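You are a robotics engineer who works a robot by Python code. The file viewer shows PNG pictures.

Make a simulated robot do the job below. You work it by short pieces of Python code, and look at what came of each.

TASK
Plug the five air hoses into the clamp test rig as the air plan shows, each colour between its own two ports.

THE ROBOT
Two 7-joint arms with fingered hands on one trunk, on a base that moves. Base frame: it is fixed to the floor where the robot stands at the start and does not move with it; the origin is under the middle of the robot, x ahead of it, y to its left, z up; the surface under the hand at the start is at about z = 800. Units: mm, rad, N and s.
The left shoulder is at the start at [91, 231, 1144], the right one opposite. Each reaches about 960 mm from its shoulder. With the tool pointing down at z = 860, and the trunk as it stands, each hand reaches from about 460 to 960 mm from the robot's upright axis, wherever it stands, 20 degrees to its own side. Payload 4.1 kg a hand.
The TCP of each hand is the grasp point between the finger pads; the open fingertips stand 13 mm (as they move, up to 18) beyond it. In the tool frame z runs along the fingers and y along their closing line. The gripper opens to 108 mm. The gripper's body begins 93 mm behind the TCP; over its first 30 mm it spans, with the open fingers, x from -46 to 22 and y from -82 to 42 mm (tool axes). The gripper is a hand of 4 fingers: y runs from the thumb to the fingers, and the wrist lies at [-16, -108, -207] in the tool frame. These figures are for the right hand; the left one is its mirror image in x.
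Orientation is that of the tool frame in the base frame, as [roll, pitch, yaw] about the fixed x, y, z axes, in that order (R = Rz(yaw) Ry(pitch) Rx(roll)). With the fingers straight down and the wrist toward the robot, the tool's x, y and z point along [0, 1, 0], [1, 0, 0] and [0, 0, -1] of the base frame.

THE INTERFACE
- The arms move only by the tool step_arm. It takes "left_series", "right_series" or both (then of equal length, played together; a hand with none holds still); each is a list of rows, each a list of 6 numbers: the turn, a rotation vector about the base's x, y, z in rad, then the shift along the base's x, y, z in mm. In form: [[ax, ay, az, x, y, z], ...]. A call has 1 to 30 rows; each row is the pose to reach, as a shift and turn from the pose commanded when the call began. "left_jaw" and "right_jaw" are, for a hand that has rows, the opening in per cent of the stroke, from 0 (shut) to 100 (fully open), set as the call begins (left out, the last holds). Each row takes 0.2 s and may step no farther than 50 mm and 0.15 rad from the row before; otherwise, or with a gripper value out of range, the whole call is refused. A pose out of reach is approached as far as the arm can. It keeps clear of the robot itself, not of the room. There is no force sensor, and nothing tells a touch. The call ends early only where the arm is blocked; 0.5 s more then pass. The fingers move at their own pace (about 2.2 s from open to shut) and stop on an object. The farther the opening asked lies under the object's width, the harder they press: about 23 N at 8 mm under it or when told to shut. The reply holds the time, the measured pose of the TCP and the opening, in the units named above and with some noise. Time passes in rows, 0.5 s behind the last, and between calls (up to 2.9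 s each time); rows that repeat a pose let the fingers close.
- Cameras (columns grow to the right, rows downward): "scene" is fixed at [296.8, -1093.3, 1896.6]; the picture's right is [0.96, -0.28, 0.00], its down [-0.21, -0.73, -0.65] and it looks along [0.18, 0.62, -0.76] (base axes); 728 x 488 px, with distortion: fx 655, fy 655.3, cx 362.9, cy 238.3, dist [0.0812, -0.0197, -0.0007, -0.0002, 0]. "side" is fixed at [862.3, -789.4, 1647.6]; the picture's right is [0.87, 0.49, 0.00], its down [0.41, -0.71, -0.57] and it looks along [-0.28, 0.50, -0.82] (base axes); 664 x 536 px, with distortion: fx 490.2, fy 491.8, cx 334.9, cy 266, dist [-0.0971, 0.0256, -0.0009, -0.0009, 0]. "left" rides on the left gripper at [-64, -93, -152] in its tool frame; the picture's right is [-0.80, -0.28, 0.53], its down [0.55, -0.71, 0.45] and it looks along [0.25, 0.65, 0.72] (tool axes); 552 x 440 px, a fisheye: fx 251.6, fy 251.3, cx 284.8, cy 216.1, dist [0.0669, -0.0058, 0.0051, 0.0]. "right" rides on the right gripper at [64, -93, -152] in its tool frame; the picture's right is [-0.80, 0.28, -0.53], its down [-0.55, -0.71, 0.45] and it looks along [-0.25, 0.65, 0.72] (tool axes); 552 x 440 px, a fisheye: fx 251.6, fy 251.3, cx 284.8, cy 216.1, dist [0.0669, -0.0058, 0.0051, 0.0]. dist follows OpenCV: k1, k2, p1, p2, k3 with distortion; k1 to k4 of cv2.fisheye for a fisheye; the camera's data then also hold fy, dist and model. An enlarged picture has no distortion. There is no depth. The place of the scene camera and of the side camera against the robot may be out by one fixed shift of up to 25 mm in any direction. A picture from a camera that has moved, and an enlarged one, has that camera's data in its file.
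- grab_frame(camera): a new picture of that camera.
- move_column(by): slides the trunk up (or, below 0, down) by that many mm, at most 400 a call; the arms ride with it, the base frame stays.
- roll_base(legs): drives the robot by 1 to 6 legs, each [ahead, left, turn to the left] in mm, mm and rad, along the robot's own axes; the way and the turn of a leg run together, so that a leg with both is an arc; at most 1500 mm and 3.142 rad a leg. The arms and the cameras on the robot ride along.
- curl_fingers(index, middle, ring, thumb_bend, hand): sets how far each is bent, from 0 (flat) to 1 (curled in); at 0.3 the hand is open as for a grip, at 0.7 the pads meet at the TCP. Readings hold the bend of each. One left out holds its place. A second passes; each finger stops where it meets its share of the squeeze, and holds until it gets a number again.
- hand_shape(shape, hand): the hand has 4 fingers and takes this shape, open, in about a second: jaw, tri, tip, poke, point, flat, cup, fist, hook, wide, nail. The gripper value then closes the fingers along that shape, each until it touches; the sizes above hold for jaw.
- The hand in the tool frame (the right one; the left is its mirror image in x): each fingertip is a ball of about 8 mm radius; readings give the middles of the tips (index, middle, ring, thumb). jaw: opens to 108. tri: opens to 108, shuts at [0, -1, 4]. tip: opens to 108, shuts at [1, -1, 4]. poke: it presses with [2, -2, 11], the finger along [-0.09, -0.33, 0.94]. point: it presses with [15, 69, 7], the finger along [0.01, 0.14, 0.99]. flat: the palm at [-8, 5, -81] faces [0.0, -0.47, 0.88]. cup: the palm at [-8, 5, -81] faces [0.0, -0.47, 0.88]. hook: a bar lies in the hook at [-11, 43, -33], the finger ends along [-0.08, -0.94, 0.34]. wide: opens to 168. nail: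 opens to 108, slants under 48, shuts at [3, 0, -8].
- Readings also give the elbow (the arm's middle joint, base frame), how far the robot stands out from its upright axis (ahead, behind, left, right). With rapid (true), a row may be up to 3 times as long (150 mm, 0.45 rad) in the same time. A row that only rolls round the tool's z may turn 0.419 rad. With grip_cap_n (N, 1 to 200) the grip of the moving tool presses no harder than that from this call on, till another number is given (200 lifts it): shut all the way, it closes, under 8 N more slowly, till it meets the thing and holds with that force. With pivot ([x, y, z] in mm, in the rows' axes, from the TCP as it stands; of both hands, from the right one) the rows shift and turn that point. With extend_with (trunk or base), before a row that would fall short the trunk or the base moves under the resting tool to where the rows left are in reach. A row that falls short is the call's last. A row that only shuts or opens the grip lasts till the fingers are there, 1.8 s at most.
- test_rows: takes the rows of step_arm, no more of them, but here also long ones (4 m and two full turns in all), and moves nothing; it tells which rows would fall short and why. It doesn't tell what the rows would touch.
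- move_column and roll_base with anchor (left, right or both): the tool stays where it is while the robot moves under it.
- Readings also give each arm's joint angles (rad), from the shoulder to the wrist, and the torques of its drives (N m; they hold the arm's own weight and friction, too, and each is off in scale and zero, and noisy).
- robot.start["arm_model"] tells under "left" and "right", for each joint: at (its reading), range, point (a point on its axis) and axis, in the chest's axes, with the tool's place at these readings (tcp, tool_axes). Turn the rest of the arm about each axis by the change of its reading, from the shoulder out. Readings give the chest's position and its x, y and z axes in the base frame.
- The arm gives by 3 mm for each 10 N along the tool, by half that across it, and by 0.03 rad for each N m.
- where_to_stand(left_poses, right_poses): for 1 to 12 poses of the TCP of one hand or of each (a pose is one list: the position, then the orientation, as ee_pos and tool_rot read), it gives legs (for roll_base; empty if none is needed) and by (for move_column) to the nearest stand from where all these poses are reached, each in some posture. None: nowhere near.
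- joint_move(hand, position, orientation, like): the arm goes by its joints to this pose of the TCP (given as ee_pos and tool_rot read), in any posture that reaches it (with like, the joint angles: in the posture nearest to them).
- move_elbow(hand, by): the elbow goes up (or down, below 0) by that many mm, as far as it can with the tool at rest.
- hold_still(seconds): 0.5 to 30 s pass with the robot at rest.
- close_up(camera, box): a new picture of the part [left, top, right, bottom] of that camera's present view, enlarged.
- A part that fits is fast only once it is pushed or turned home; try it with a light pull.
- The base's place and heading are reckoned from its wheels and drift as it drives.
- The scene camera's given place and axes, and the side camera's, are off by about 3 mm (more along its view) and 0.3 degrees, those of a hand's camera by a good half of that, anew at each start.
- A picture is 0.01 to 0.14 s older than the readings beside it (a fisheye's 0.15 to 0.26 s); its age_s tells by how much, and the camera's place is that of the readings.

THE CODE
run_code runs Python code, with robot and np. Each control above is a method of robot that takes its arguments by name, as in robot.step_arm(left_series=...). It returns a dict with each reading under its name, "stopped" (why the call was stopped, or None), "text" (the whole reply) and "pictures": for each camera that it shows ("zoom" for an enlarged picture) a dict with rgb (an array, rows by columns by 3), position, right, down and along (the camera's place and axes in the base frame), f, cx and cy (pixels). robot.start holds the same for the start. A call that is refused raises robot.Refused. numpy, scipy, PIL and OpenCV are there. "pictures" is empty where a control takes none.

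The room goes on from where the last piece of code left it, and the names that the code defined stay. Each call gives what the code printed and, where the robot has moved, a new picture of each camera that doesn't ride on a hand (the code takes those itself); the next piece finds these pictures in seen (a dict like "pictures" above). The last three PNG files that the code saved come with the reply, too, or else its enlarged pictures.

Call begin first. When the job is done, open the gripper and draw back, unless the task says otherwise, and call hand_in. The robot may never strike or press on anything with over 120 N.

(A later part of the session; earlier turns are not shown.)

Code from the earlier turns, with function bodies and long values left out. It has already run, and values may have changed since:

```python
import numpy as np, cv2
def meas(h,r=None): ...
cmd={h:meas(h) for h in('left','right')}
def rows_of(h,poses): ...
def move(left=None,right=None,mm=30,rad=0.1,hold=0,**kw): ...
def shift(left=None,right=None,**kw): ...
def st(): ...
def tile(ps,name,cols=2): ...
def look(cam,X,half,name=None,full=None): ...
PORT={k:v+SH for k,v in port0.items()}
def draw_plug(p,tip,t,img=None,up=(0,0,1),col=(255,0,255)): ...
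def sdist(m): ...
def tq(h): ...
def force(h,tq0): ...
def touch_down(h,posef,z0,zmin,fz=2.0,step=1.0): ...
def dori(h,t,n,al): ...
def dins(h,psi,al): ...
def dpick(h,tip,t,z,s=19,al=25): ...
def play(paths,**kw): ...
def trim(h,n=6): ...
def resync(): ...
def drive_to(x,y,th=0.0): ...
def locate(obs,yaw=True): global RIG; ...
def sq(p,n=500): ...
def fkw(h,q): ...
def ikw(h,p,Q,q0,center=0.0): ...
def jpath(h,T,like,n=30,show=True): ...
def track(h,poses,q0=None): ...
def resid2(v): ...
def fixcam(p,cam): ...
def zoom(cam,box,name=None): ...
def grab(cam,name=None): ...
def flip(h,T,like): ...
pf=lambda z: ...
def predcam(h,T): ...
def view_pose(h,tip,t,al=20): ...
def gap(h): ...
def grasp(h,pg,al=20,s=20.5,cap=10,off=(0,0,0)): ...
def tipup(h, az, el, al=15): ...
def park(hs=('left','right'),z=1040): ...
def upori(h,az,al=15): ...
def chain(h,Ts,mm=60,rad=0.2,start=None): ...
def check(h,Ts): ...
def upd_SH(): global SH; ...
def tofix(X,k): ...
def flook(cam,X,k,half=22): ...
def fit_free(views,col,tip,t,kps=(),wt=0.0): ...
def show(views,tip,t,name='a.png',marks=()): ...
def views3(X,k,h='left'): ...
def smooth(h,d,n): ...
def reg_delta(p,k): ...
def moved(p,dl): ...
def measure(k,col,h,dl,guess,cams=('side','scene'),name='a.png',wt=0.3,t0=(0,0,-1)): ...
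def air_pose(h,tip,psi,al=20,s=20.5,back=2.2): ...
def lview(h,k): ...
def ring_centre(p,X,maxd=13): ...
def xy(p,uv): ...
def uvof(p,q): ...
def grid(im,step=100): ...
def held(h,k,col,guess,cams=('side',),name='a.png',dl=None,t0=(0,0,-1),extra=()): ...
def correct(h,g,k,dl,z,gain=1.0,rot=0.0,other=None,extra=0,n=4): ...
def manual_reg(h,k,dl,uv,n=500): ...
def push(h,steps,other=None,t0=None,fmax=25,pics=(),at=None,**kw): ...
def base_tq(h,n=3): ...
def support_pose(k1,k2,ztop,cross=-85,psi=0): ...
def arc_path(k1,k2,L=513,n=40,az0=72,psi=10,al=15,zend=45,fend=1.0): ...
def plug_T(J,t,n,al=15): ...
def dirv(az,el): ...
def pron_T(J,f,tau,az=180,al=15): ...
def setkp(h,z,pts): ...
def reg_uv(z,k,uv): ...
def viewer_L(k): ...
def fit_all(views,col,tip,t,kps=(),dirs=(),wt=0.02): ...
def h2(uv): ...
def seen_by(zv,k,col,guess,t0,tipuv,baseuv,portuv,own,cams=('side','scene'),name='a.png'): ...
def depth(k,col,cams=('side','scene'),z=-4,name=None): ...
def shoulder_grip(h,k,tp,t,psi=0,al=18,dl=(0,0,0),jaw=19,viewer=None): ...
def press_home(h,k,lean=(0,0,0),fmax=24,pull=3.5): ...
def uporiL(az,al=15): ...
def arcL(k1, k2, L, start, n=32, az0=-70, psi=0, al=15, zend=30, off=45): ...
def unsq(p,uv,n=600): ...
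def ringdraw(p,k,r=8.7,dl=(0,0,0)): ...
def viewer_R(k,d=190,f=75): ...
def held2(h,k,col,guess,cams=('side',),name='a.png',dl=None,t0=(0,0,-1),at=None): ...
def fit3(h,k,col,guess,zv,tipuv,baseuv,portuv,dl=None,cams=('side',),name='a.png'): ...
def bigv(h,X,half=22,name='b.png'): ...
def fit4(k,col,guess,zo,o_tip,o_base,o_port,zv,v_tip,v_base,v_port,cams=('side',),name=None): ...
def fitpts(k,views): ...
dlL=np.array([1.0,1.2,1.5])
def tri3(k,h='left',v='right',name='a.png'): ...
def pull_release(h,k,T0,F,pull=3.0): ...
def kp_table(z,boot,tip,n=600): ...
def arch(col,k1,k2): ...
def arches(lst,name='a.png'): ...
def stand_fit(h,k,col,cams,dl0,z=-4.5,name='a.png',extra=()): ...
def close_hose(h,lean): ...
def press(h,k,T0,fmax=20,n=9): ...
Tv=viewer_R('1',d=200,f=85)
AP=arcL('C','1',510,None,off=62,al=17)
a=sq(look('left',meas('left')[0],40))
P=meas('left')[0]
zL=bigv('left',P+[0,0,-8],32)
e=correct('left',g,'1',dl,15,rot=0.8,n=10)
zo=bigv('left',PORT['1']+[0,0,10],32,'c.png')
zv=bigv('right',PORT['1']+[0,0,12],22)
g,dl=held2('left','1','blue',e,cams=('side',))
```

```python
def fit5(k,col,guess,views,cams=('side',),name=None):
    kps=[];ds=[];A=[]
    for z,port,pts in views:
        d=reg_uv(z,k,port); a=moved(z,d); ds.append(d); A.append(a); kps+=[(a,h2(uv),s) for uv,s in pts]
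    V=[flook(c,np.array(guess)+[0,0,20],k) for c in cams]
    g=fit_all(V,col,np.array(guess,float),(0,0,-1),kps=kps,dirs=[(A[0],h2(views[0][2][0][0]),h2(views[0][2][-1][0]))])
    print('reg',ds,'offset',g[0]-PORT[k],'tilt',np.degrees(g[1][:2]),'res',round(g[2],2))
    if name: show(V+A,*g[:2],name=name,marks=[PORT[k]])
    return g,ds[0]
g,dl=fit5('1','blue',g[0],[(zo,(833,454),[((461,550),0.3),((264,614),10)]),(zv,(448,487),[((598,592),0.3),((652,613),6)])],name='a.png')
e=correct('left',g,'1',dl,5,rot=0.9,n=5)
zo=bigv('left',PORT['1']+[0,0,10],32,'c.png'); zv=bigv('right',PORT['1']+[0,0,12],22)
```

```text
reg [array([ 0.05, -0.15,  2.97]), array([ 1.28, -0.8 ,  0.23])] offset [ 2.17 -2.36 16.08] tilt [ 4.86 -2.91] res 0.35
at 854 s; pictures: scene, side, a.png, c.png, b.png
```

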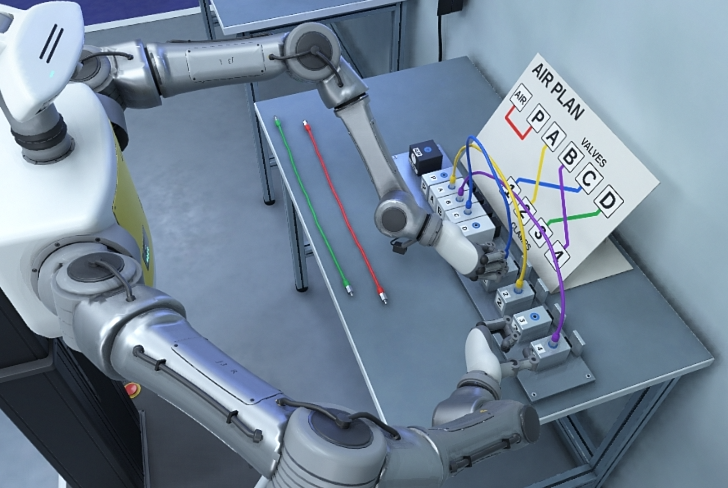

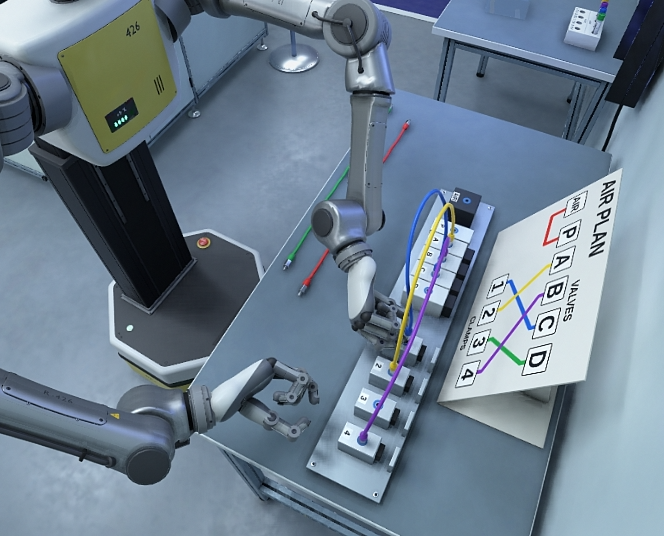

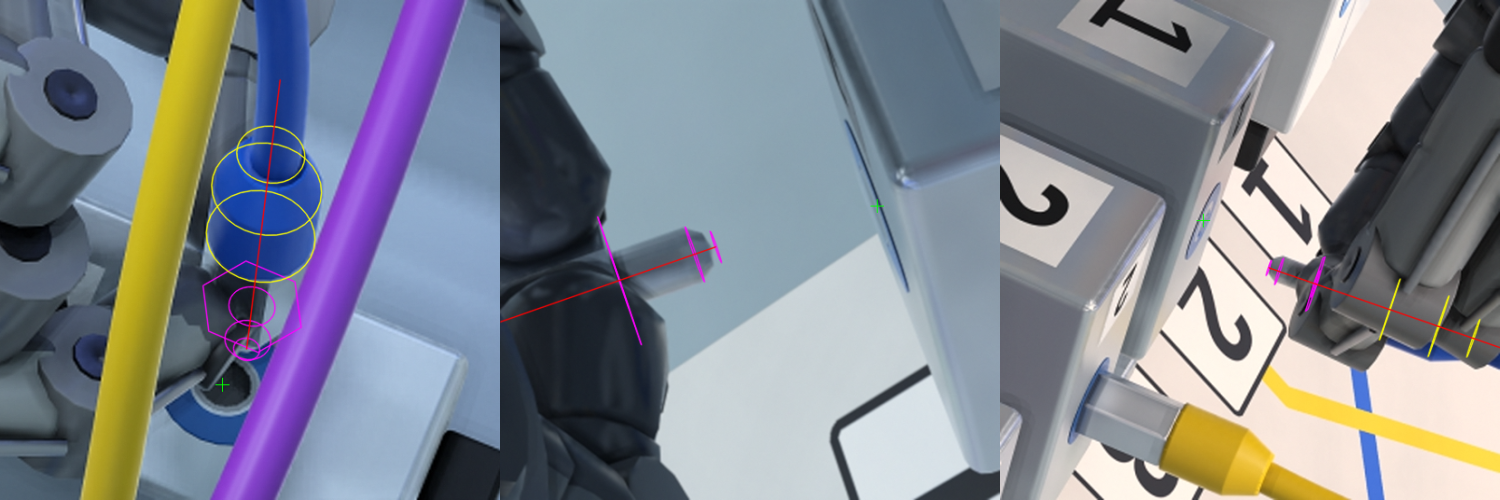

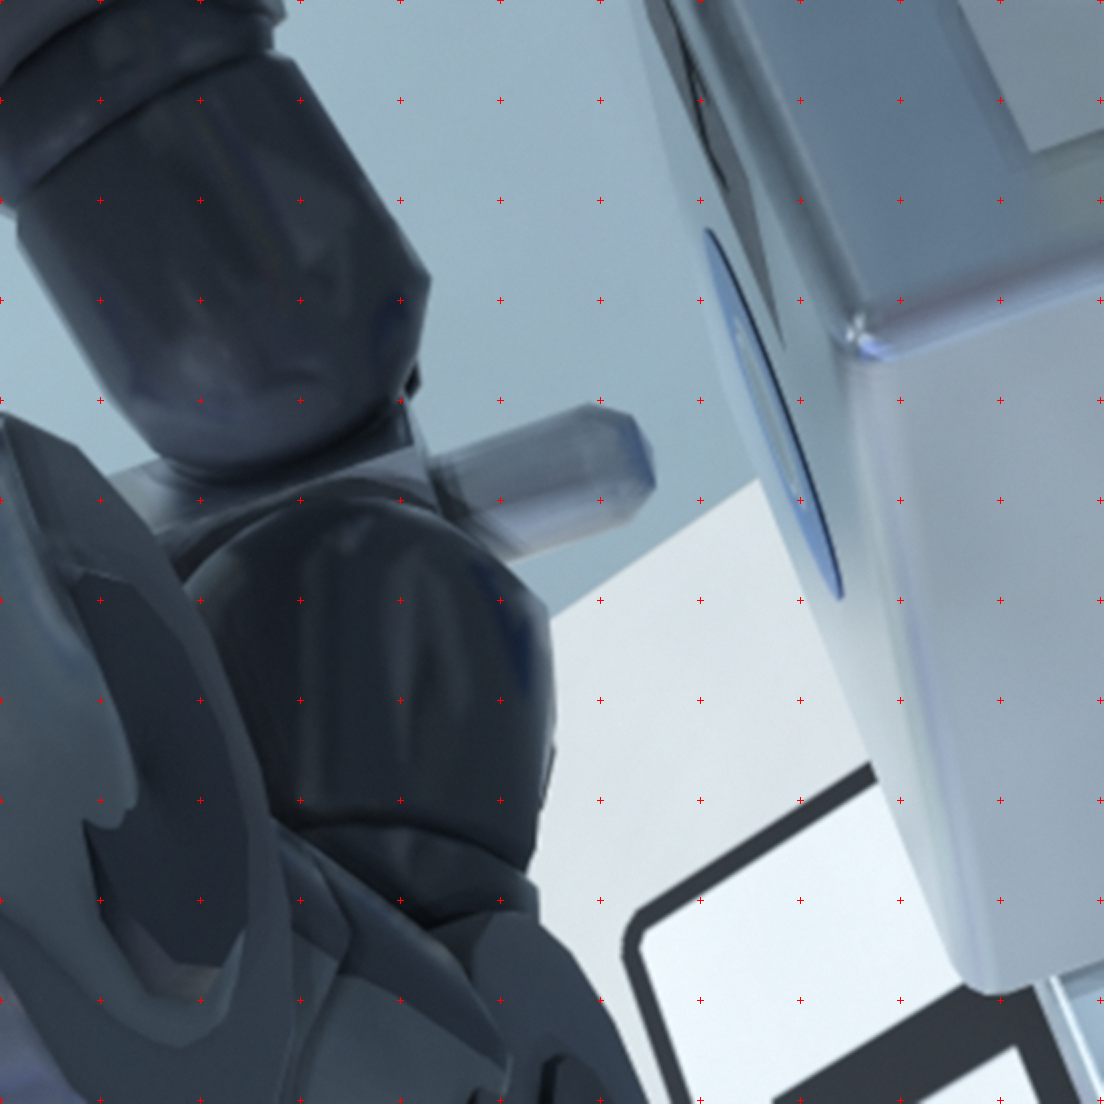

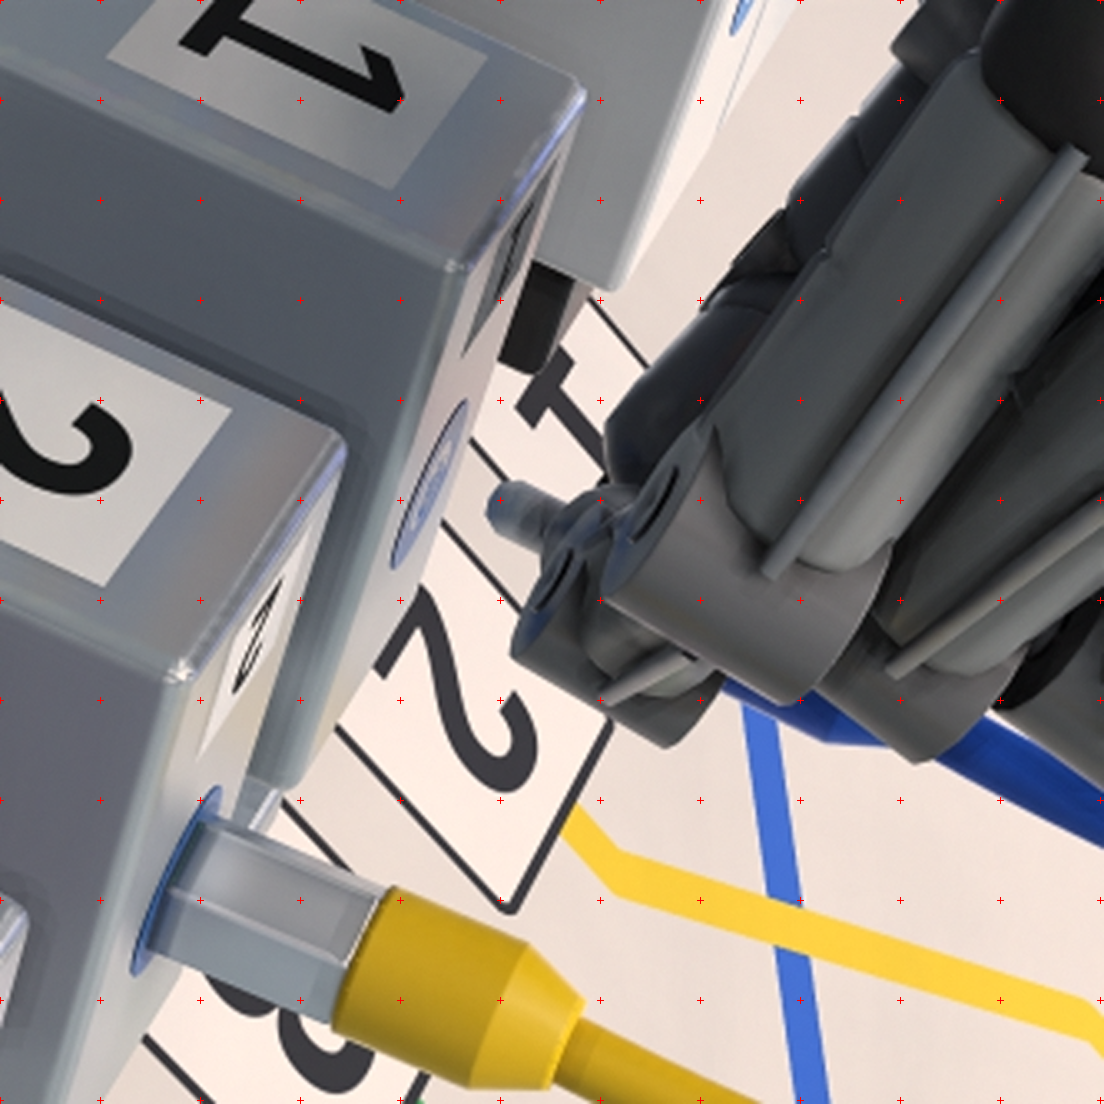

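```python
g,dl=fit5('1','blue',e,[(zo,(774,414),[((646,452),0.3),((449,516),10)]),(zv,(429,484),[((491,504),0.3),((545,528),6)])],name='b.png')
e=correct('left',g,'1',dl,3.0,gain=0.9,rot=0.5,n=3)
T0=base_tq('left',3)
ims=[sq(look('right',PORT['1']+[0,0,8],22))]
ims+=push('left',[2.5,2,2,1.5,1.5],t0=T0,fmax=6.0,pics=(0,2,3,4),at=PORT['1']+[0,0,8])
ims.append(sq(look('right',PORT['1']+[0,0,8],22)))
tile(ims,'a.png',3)
tp,t,V=depth('1','blue',cams=('side',)); print(gap('left'))
```

```text
reg [array([0.79, 1.45, 1.29]), array([ 1.21, -0.68,  0.74])] offset [-0.85  0.14  5.35] tilt [-0.74  0.52] res 0.37
2.5 F [ 2.3 -1.9 -1.4] lag [ 1.  -0.6 -0.9] tips [-3.0, 9.4, -7.4] [-1.9, -10.9, -8.4]
4.5 F [ 1.5 -1.7  0.2] lag [ 0.4 -1.1 -1.2] tips [-2.8, 10.2, -7.0] [-1.9, -10.9, -8.4]
6.5 F [ 0.7 -0.4  2.3] lag [ 0.9  0.5 -0.5] tips [-2.6, 8.8, -8.1] [-1.9, -10.9, -8.4]
8.0 F [-0.8 -0.   4.2] lag [ 1.3 -0.4 -0.2] tips [-2.6, 8.8, -8.1] [-1.9, -10.9, -8.4]
9.5 F [ 0.3 -1.3  5.2] lag [ 1.  -0.2  0.9] tips [-3.5, 8.2, -7.1] [-1.9, -10.9, -8.4]
tip z -2.8 tilt [ 0.9 -0.2] res 0.39
19.1
at 861 s; pictures: scene, side, b.png, a.png
```

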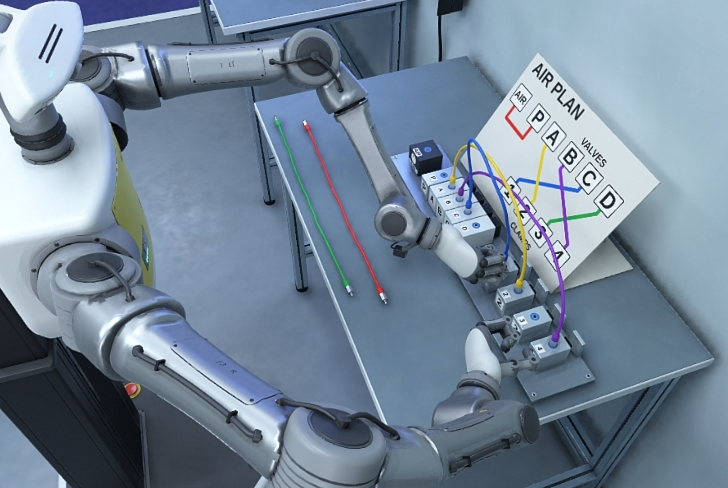

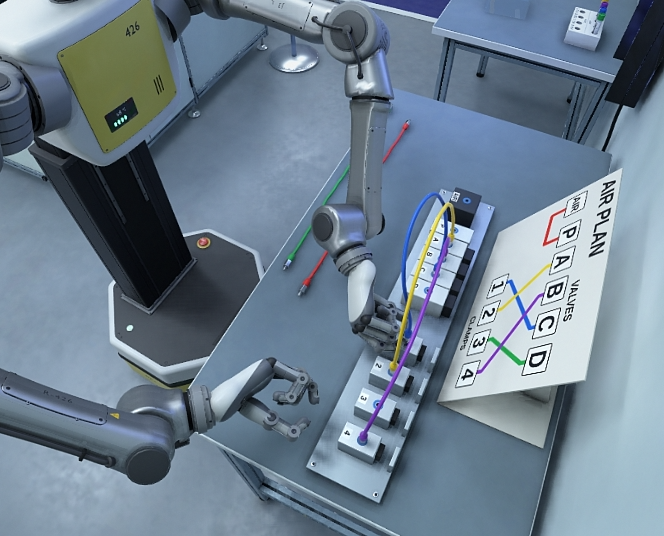

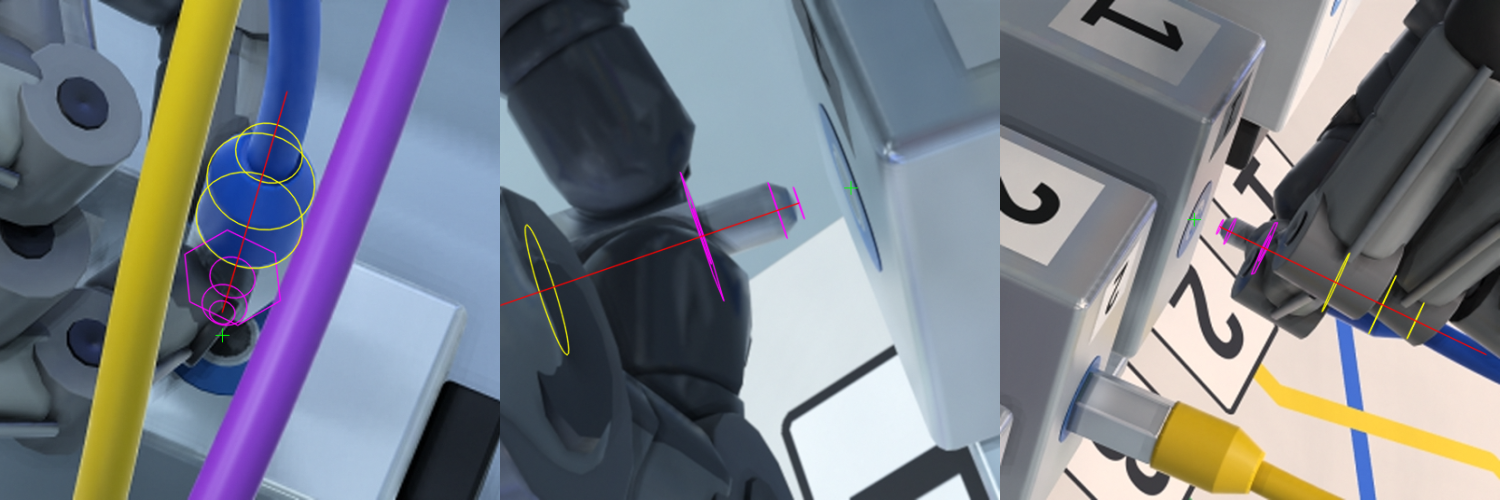

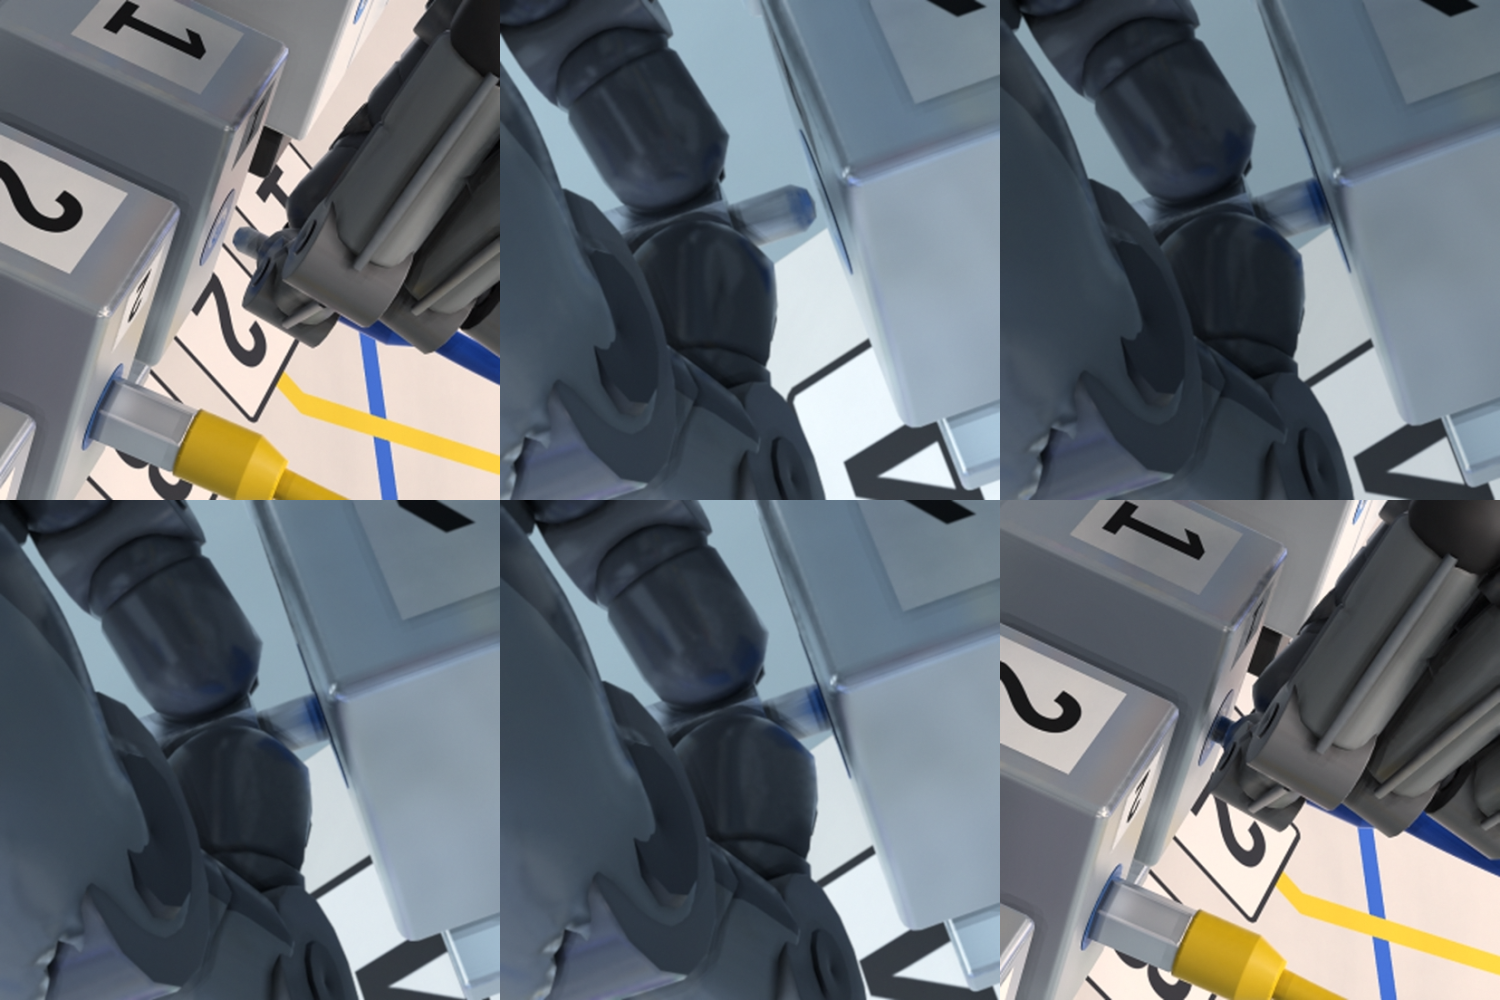

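```python
ims=push('left',[1.2],t0=T0,fmax=9,pics=(0,),at=PORT['1']+[0,0,8])
shift(left=[0,0,1.8]); print(force('left',T0))
shift(left=[0,0,0],left_jaw=11,hold=2); print(gap('left')); ims.append(sq(look('left',PORT['1']+[0,0,12],38)))
shift(left=[1.5,0,9.5],mm=5); ims.append(sq(look('left',PORT['1']+[0,0,12],38)))
ims.append(sq(look('right',PORT['1']+[0,0,12],22))); ims.append(sq(flook('side',PORT['1']+[0,0,24],'1')))
tile(ims,'a.png',3); tp,t,V=depth('1','blue',cams=('side',))
```

```text
1.2 F [ 1.5 -1.   5.8] lag [ 0.1 -0.4  1.6] tips [-3.5, 8.2, -7.1] [-1.8, -9.9, -8.9]
[ 0.91 -1.21  4.17]
28.700000000000003
tip z -3.9 tilt [4.8 1.5] res 0.46
at 865 s; pictures: scene, side, a.png
```

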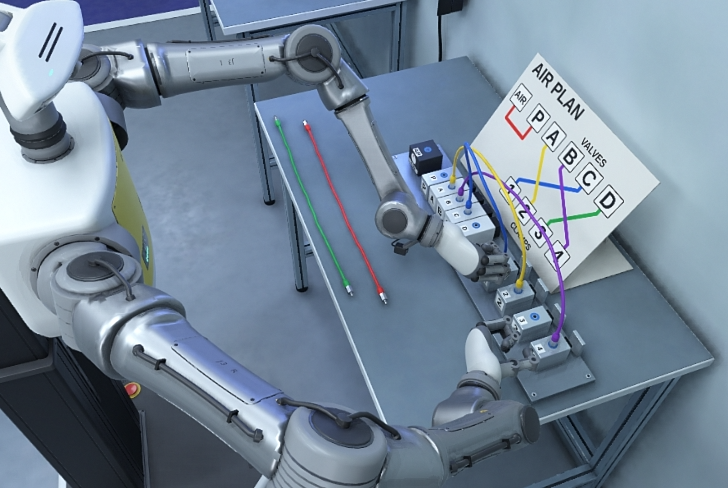

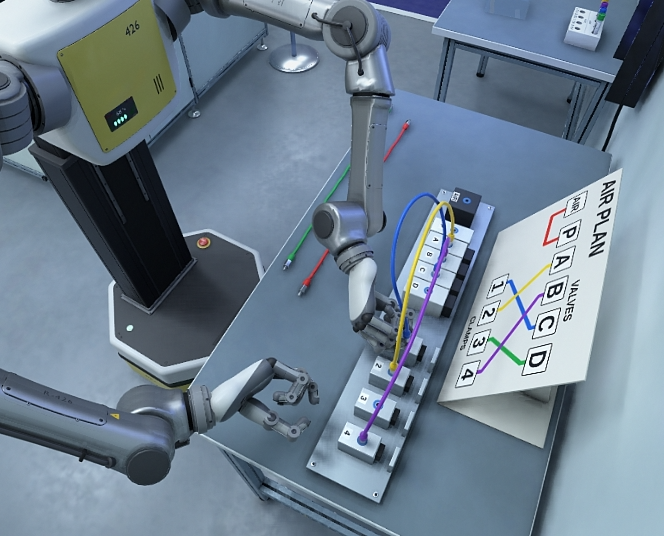

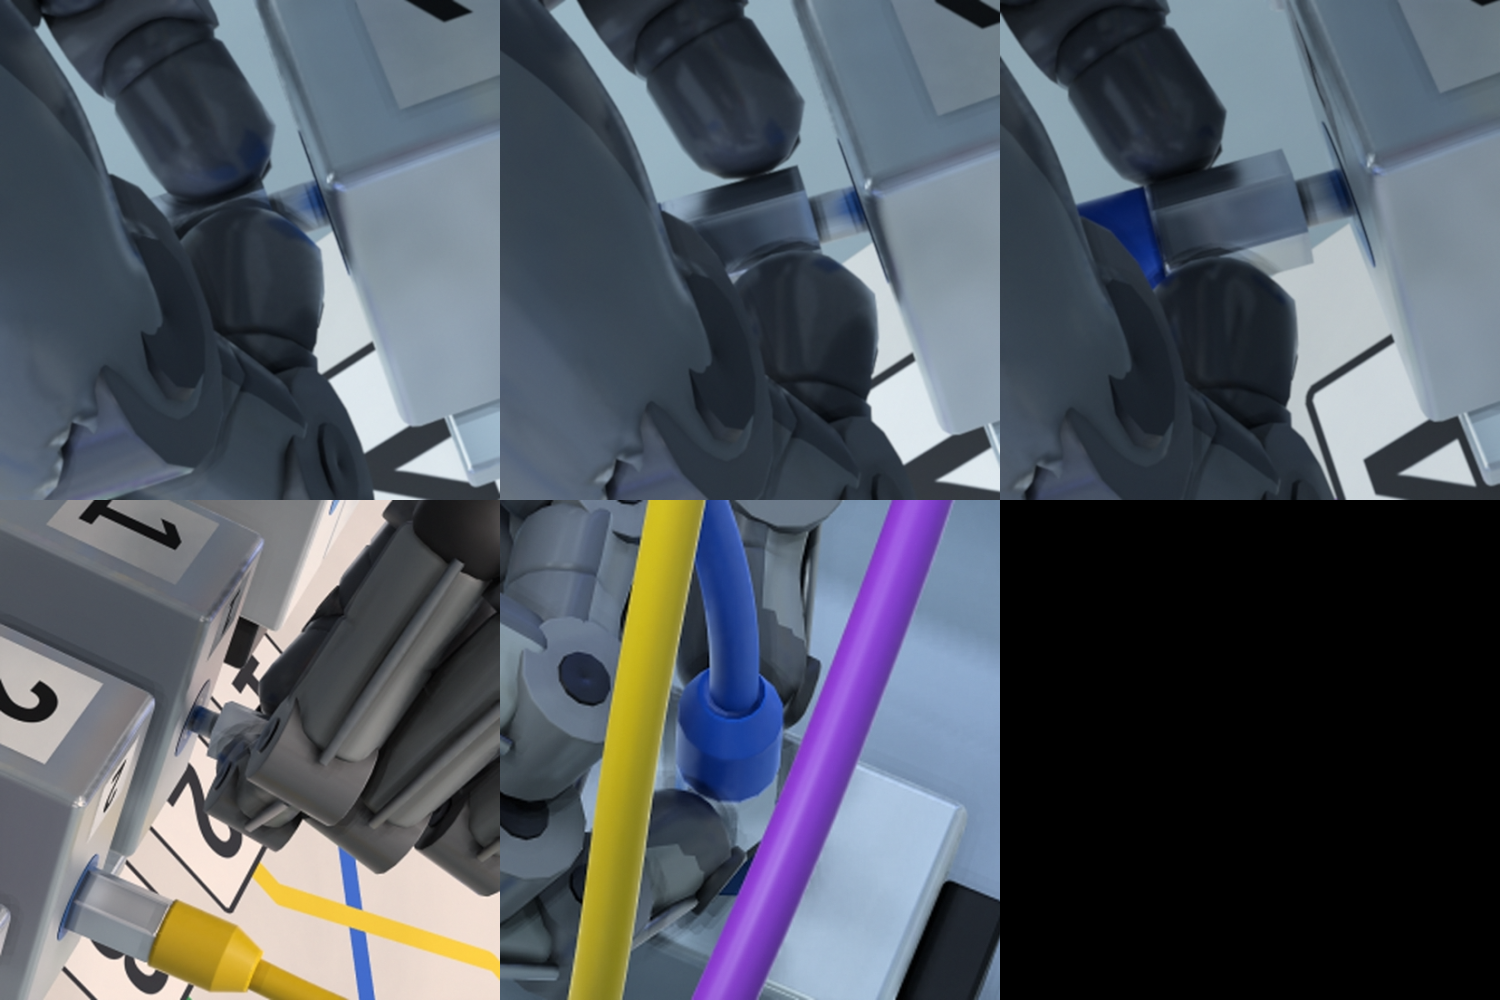

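```python
T0=base_tq('left',2)
shift(left=[0,0,0],left_jaw=0,grip_cap_n=5,hold=3); shift(left=[1.0,0.3,0],grip_cap_n=14,hold=1); print(gap('left'),force('left',T0))
tp,t,V=depth('1','blue',cams=('side',))
ims=push('left',[2,2,1.5,1.5],t0=T0,fmax=8.0,pics=(0,1,2,3),at=PORT['1']+[0,0,8])
ims.append(sq(look('right',PORT['1']+[0,0,12],22))); tp,t,V=depth('1','blue',cams=('side',)); ims.append(sq(draw_plug(V[0],tp,t)))
tile(ims,'a.png',3)
```

```text
21.700000000000003 [ 1.47 -2.09 -0.37]
tip z -4.0 tilt [0. 0.] res 1.43
2 F [-0.  -1.4  3.8] lag [-0.4  0.5  1.8] tips [-3.0, 10.3, -7.3] [-2.0, -11.4, -9.2]
4 F [ 1.7 -1.3  4.9] lag [1.  0.1 1.5] tips [-4.2, 10.1, -7.5] [-2.4, -9.9, -8.8]
5.5 F [ 0.2 -1.4  7.4] lag [0.1 0.2 3. ] tips [-4.2, 10.1, -7.5] [-2.4, -9.9, -8.8]
7.0 F [ 0.1 -0.9  6.9] lag [-1.  -0.6  3.9] tips [-2.7, 10.1, -7.0] [-2.4, -9.9, -8.8]
tip z -4.3 tilt [-2.  -0.6] res 1.21
at 872 s; pictures: scene, side, a.png
```

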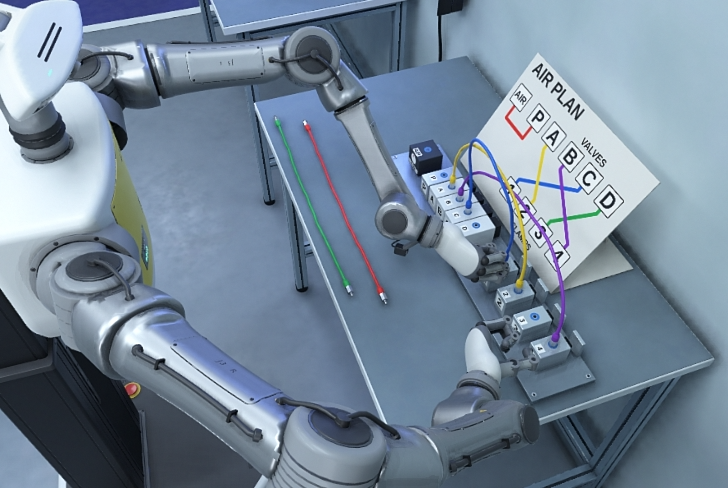

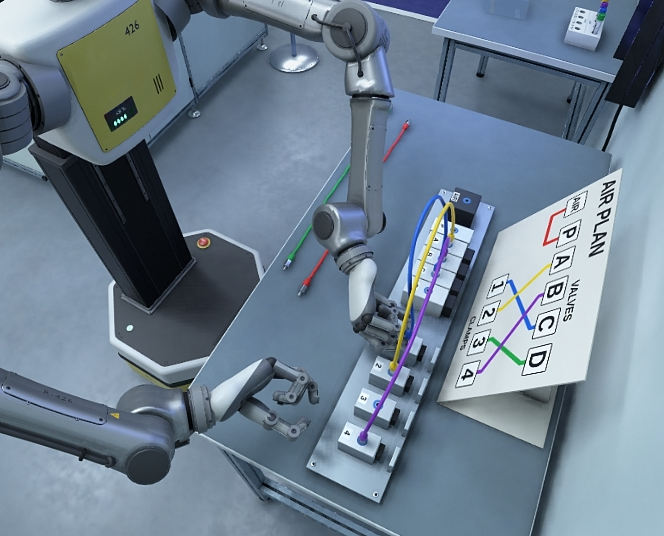

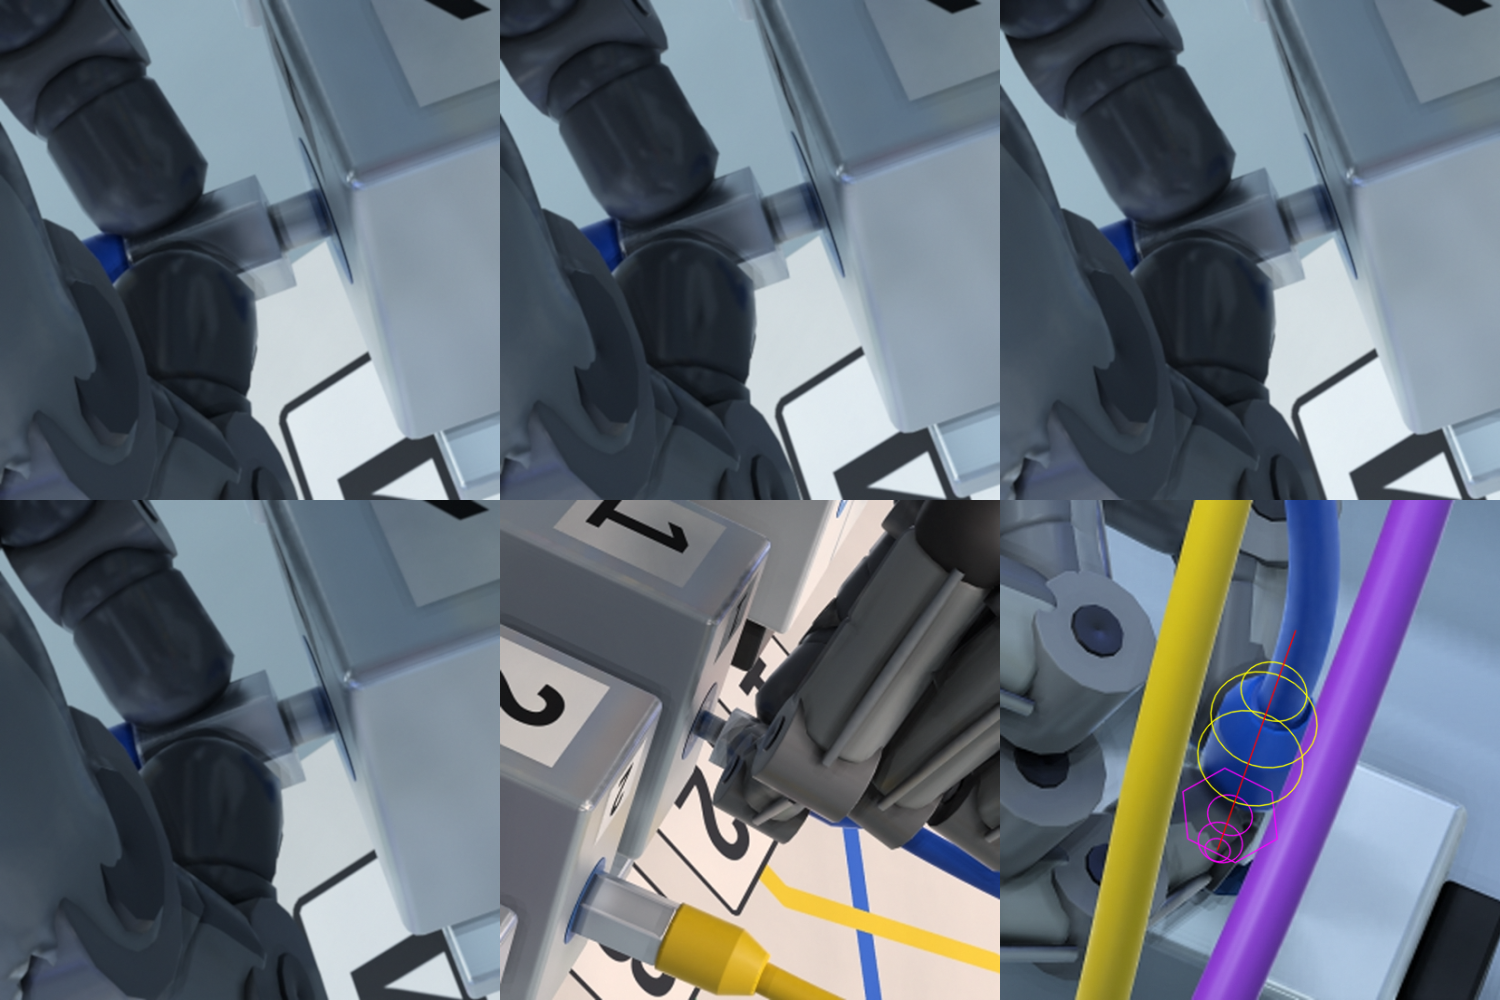

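```python
shift(left=[-0.8,0,3.2]); print(force('left',T0))
shift(left=[0,0,0],left_jaw=17,hold=2)
p,Q,n=air_pose('left',PORT['1']+[0,0,39.4]-np.array([0.8,0.3,1.5]),0,al=18,s=5.8,back=-1.5)
move(left=(cmd['left'][0]+[0,0,p[2]-cmd['left'][0][2]],cmd['left'][1]),mm=8); move(left=(p,Q),mm=3,rad=0.04,hold=1)
zv=bigv('right',PORT['1']+[0,0,20],22)
zo=bigv('left',PORT['1']+[0,0,22],38,'c.png')
tpo,c,dl=stand_fit('left','1','blue',('side',),dlL); st()
```

```text
[-0.52  0.78  3.51]
reg (array([0.48, 0.38, 1.66]), np.float64(17.173427856283084))
tip z -4.2 top [-0.1  0.1 39.8] pinch [ 0.8 -0.3 43.8] res 0.73
left [ 783.7 -413.8  904.8] err [-0.53 -0.64 -1.34] rot err deg [ 0.11 -0.13 -0.14] w 17.5 q [1.627, 0.361, -2.169, 1.365, -0.405, -0.744, 1.239] elb [485.3, -71.2, 1194.7]
right [ 709.6 -616.9  929.2] err [-0.73  0.72  2.  ] rot err deg [-0.27  0.3   0.08] w 20.6 q [1.426, 1.33, -1.974, 1.543, -2.182, -0.609, 2.389] elb [311.7, -845.6, 1239.0]
base [7.5, -300.2, -0.006] chest [11.3, -301.6, 1169.3] t 876.0
at 876 s; pictures: scene, side, b.png, c.png, a.png
```

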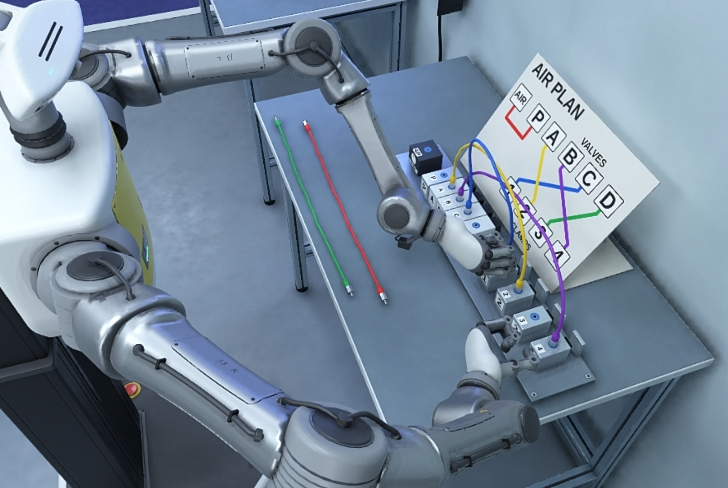

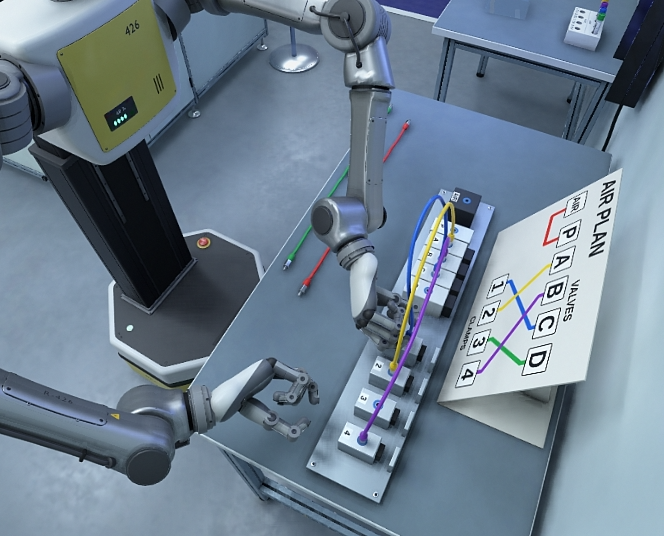

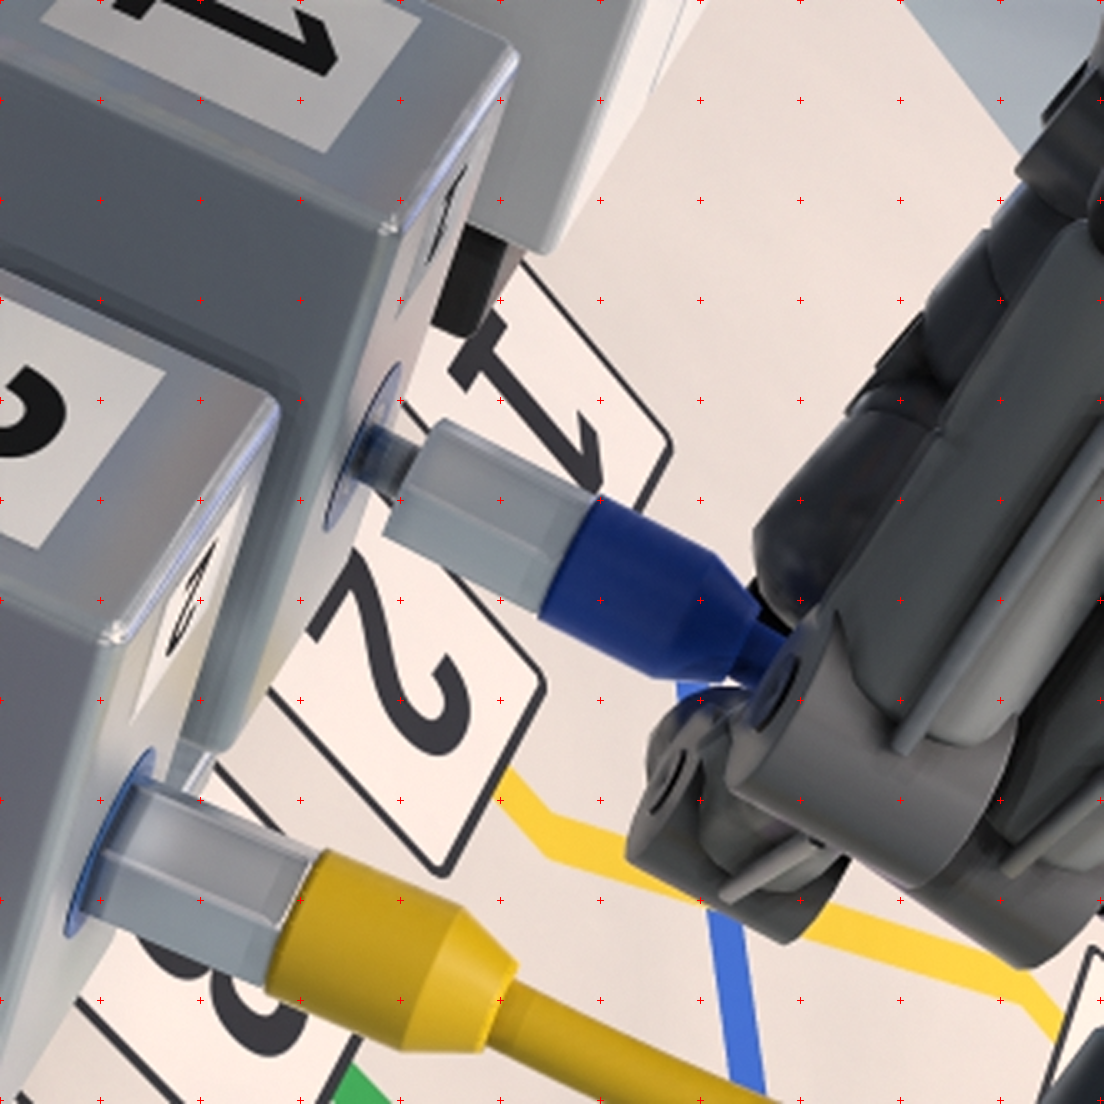

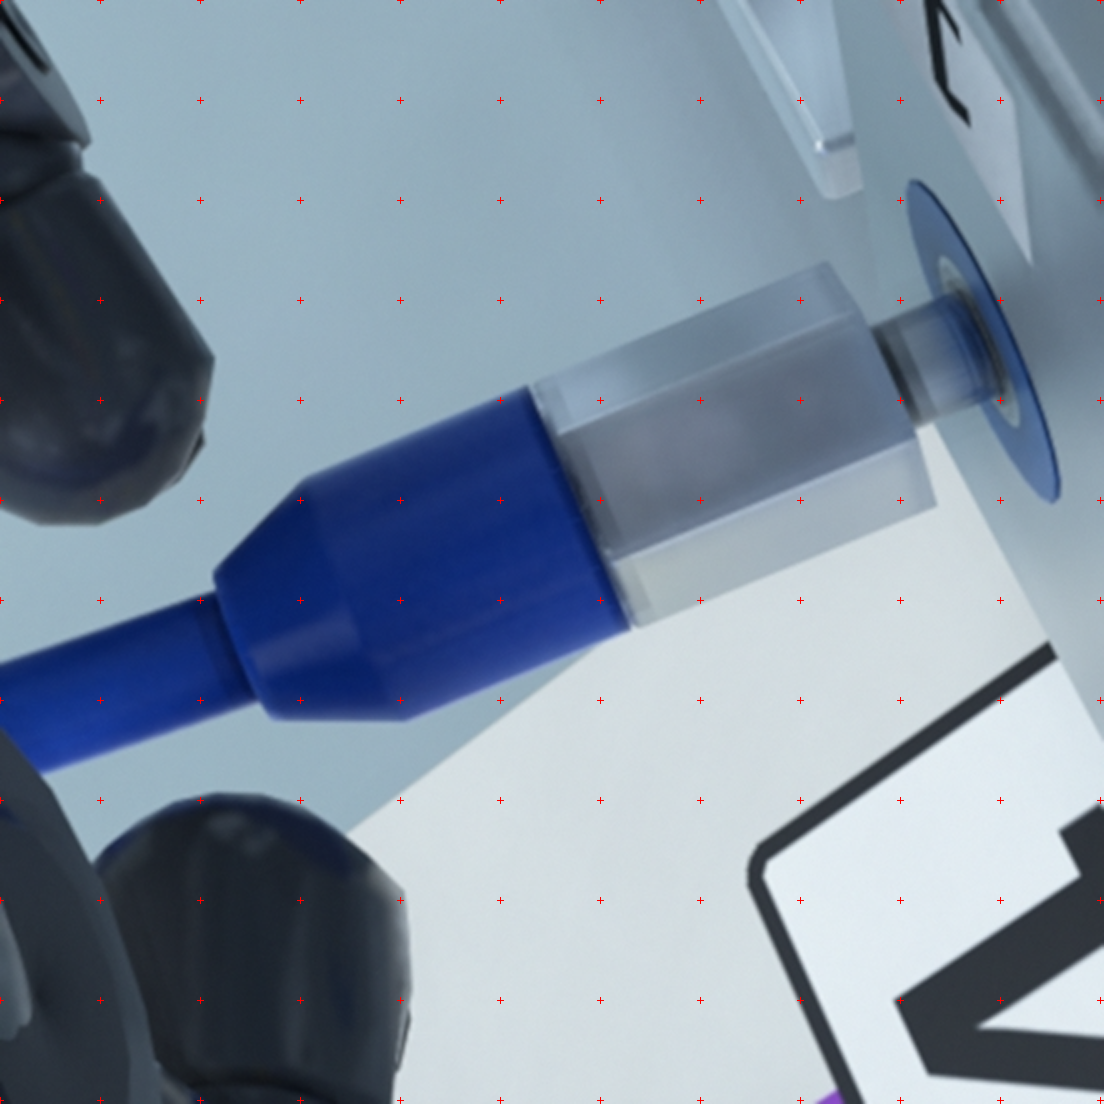

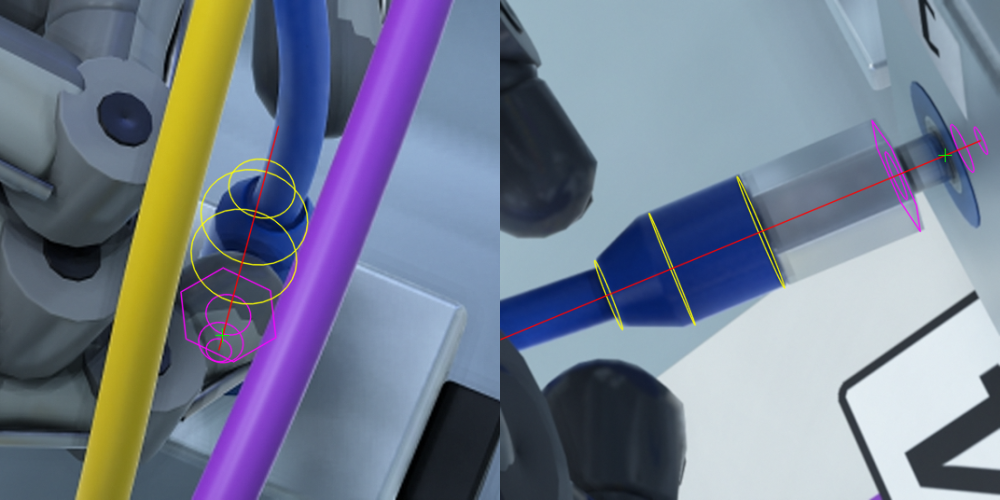

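```python
tp,t=fitpts('1',[(zv,(363,446),[((413,477),10),((571,557),26),((743,647),44)]),(zo,(984,341),[((883,384),10),((580,508),26),((243,647),44)])])
top=tp-t*44-PORT['1']
d=top+[2.3,0,5.8]-c; print(d)
shift(left=d,mm=2,hold=1)
T0=close_hose('left',(-top[0]*0.9,-top[1]*0.9,0))
ims,F=press('left','1',T0); ims.append(sq(look('right',PORT['1']+[0,0,20],22),400)); tile(ims,'a.png',3)
```

```text
tip [ 0.2  -0.04 -4.49] tilt [-2.22  1.16] rms 0.1 top [ 1.9  -0.93 39.46]
[ 3.41 -0.61  1.42]
closed 17.5 [ 0.1 -0.2  0.8]
0 [-0.6 -0.4  3.5] 16.3
1 [-0.1 -0.2  5. ] 16.0
2 [-0.6  0.3  8.5] 16.0
3 [-1.8 -0.9 10.9] 15.9
4 [ 0.4 -0.1  7.2] 15.9
5 [-0.6  0.3 10.1] 15.9
6 [ 1.8 -1.3 11.9] 15.9
7 [ 1.1 -0.1 15. ] 16.3
8 [ 0.7  0.6 18.7] 16.3
at 889 s; pictures: scene, side, a.png
```

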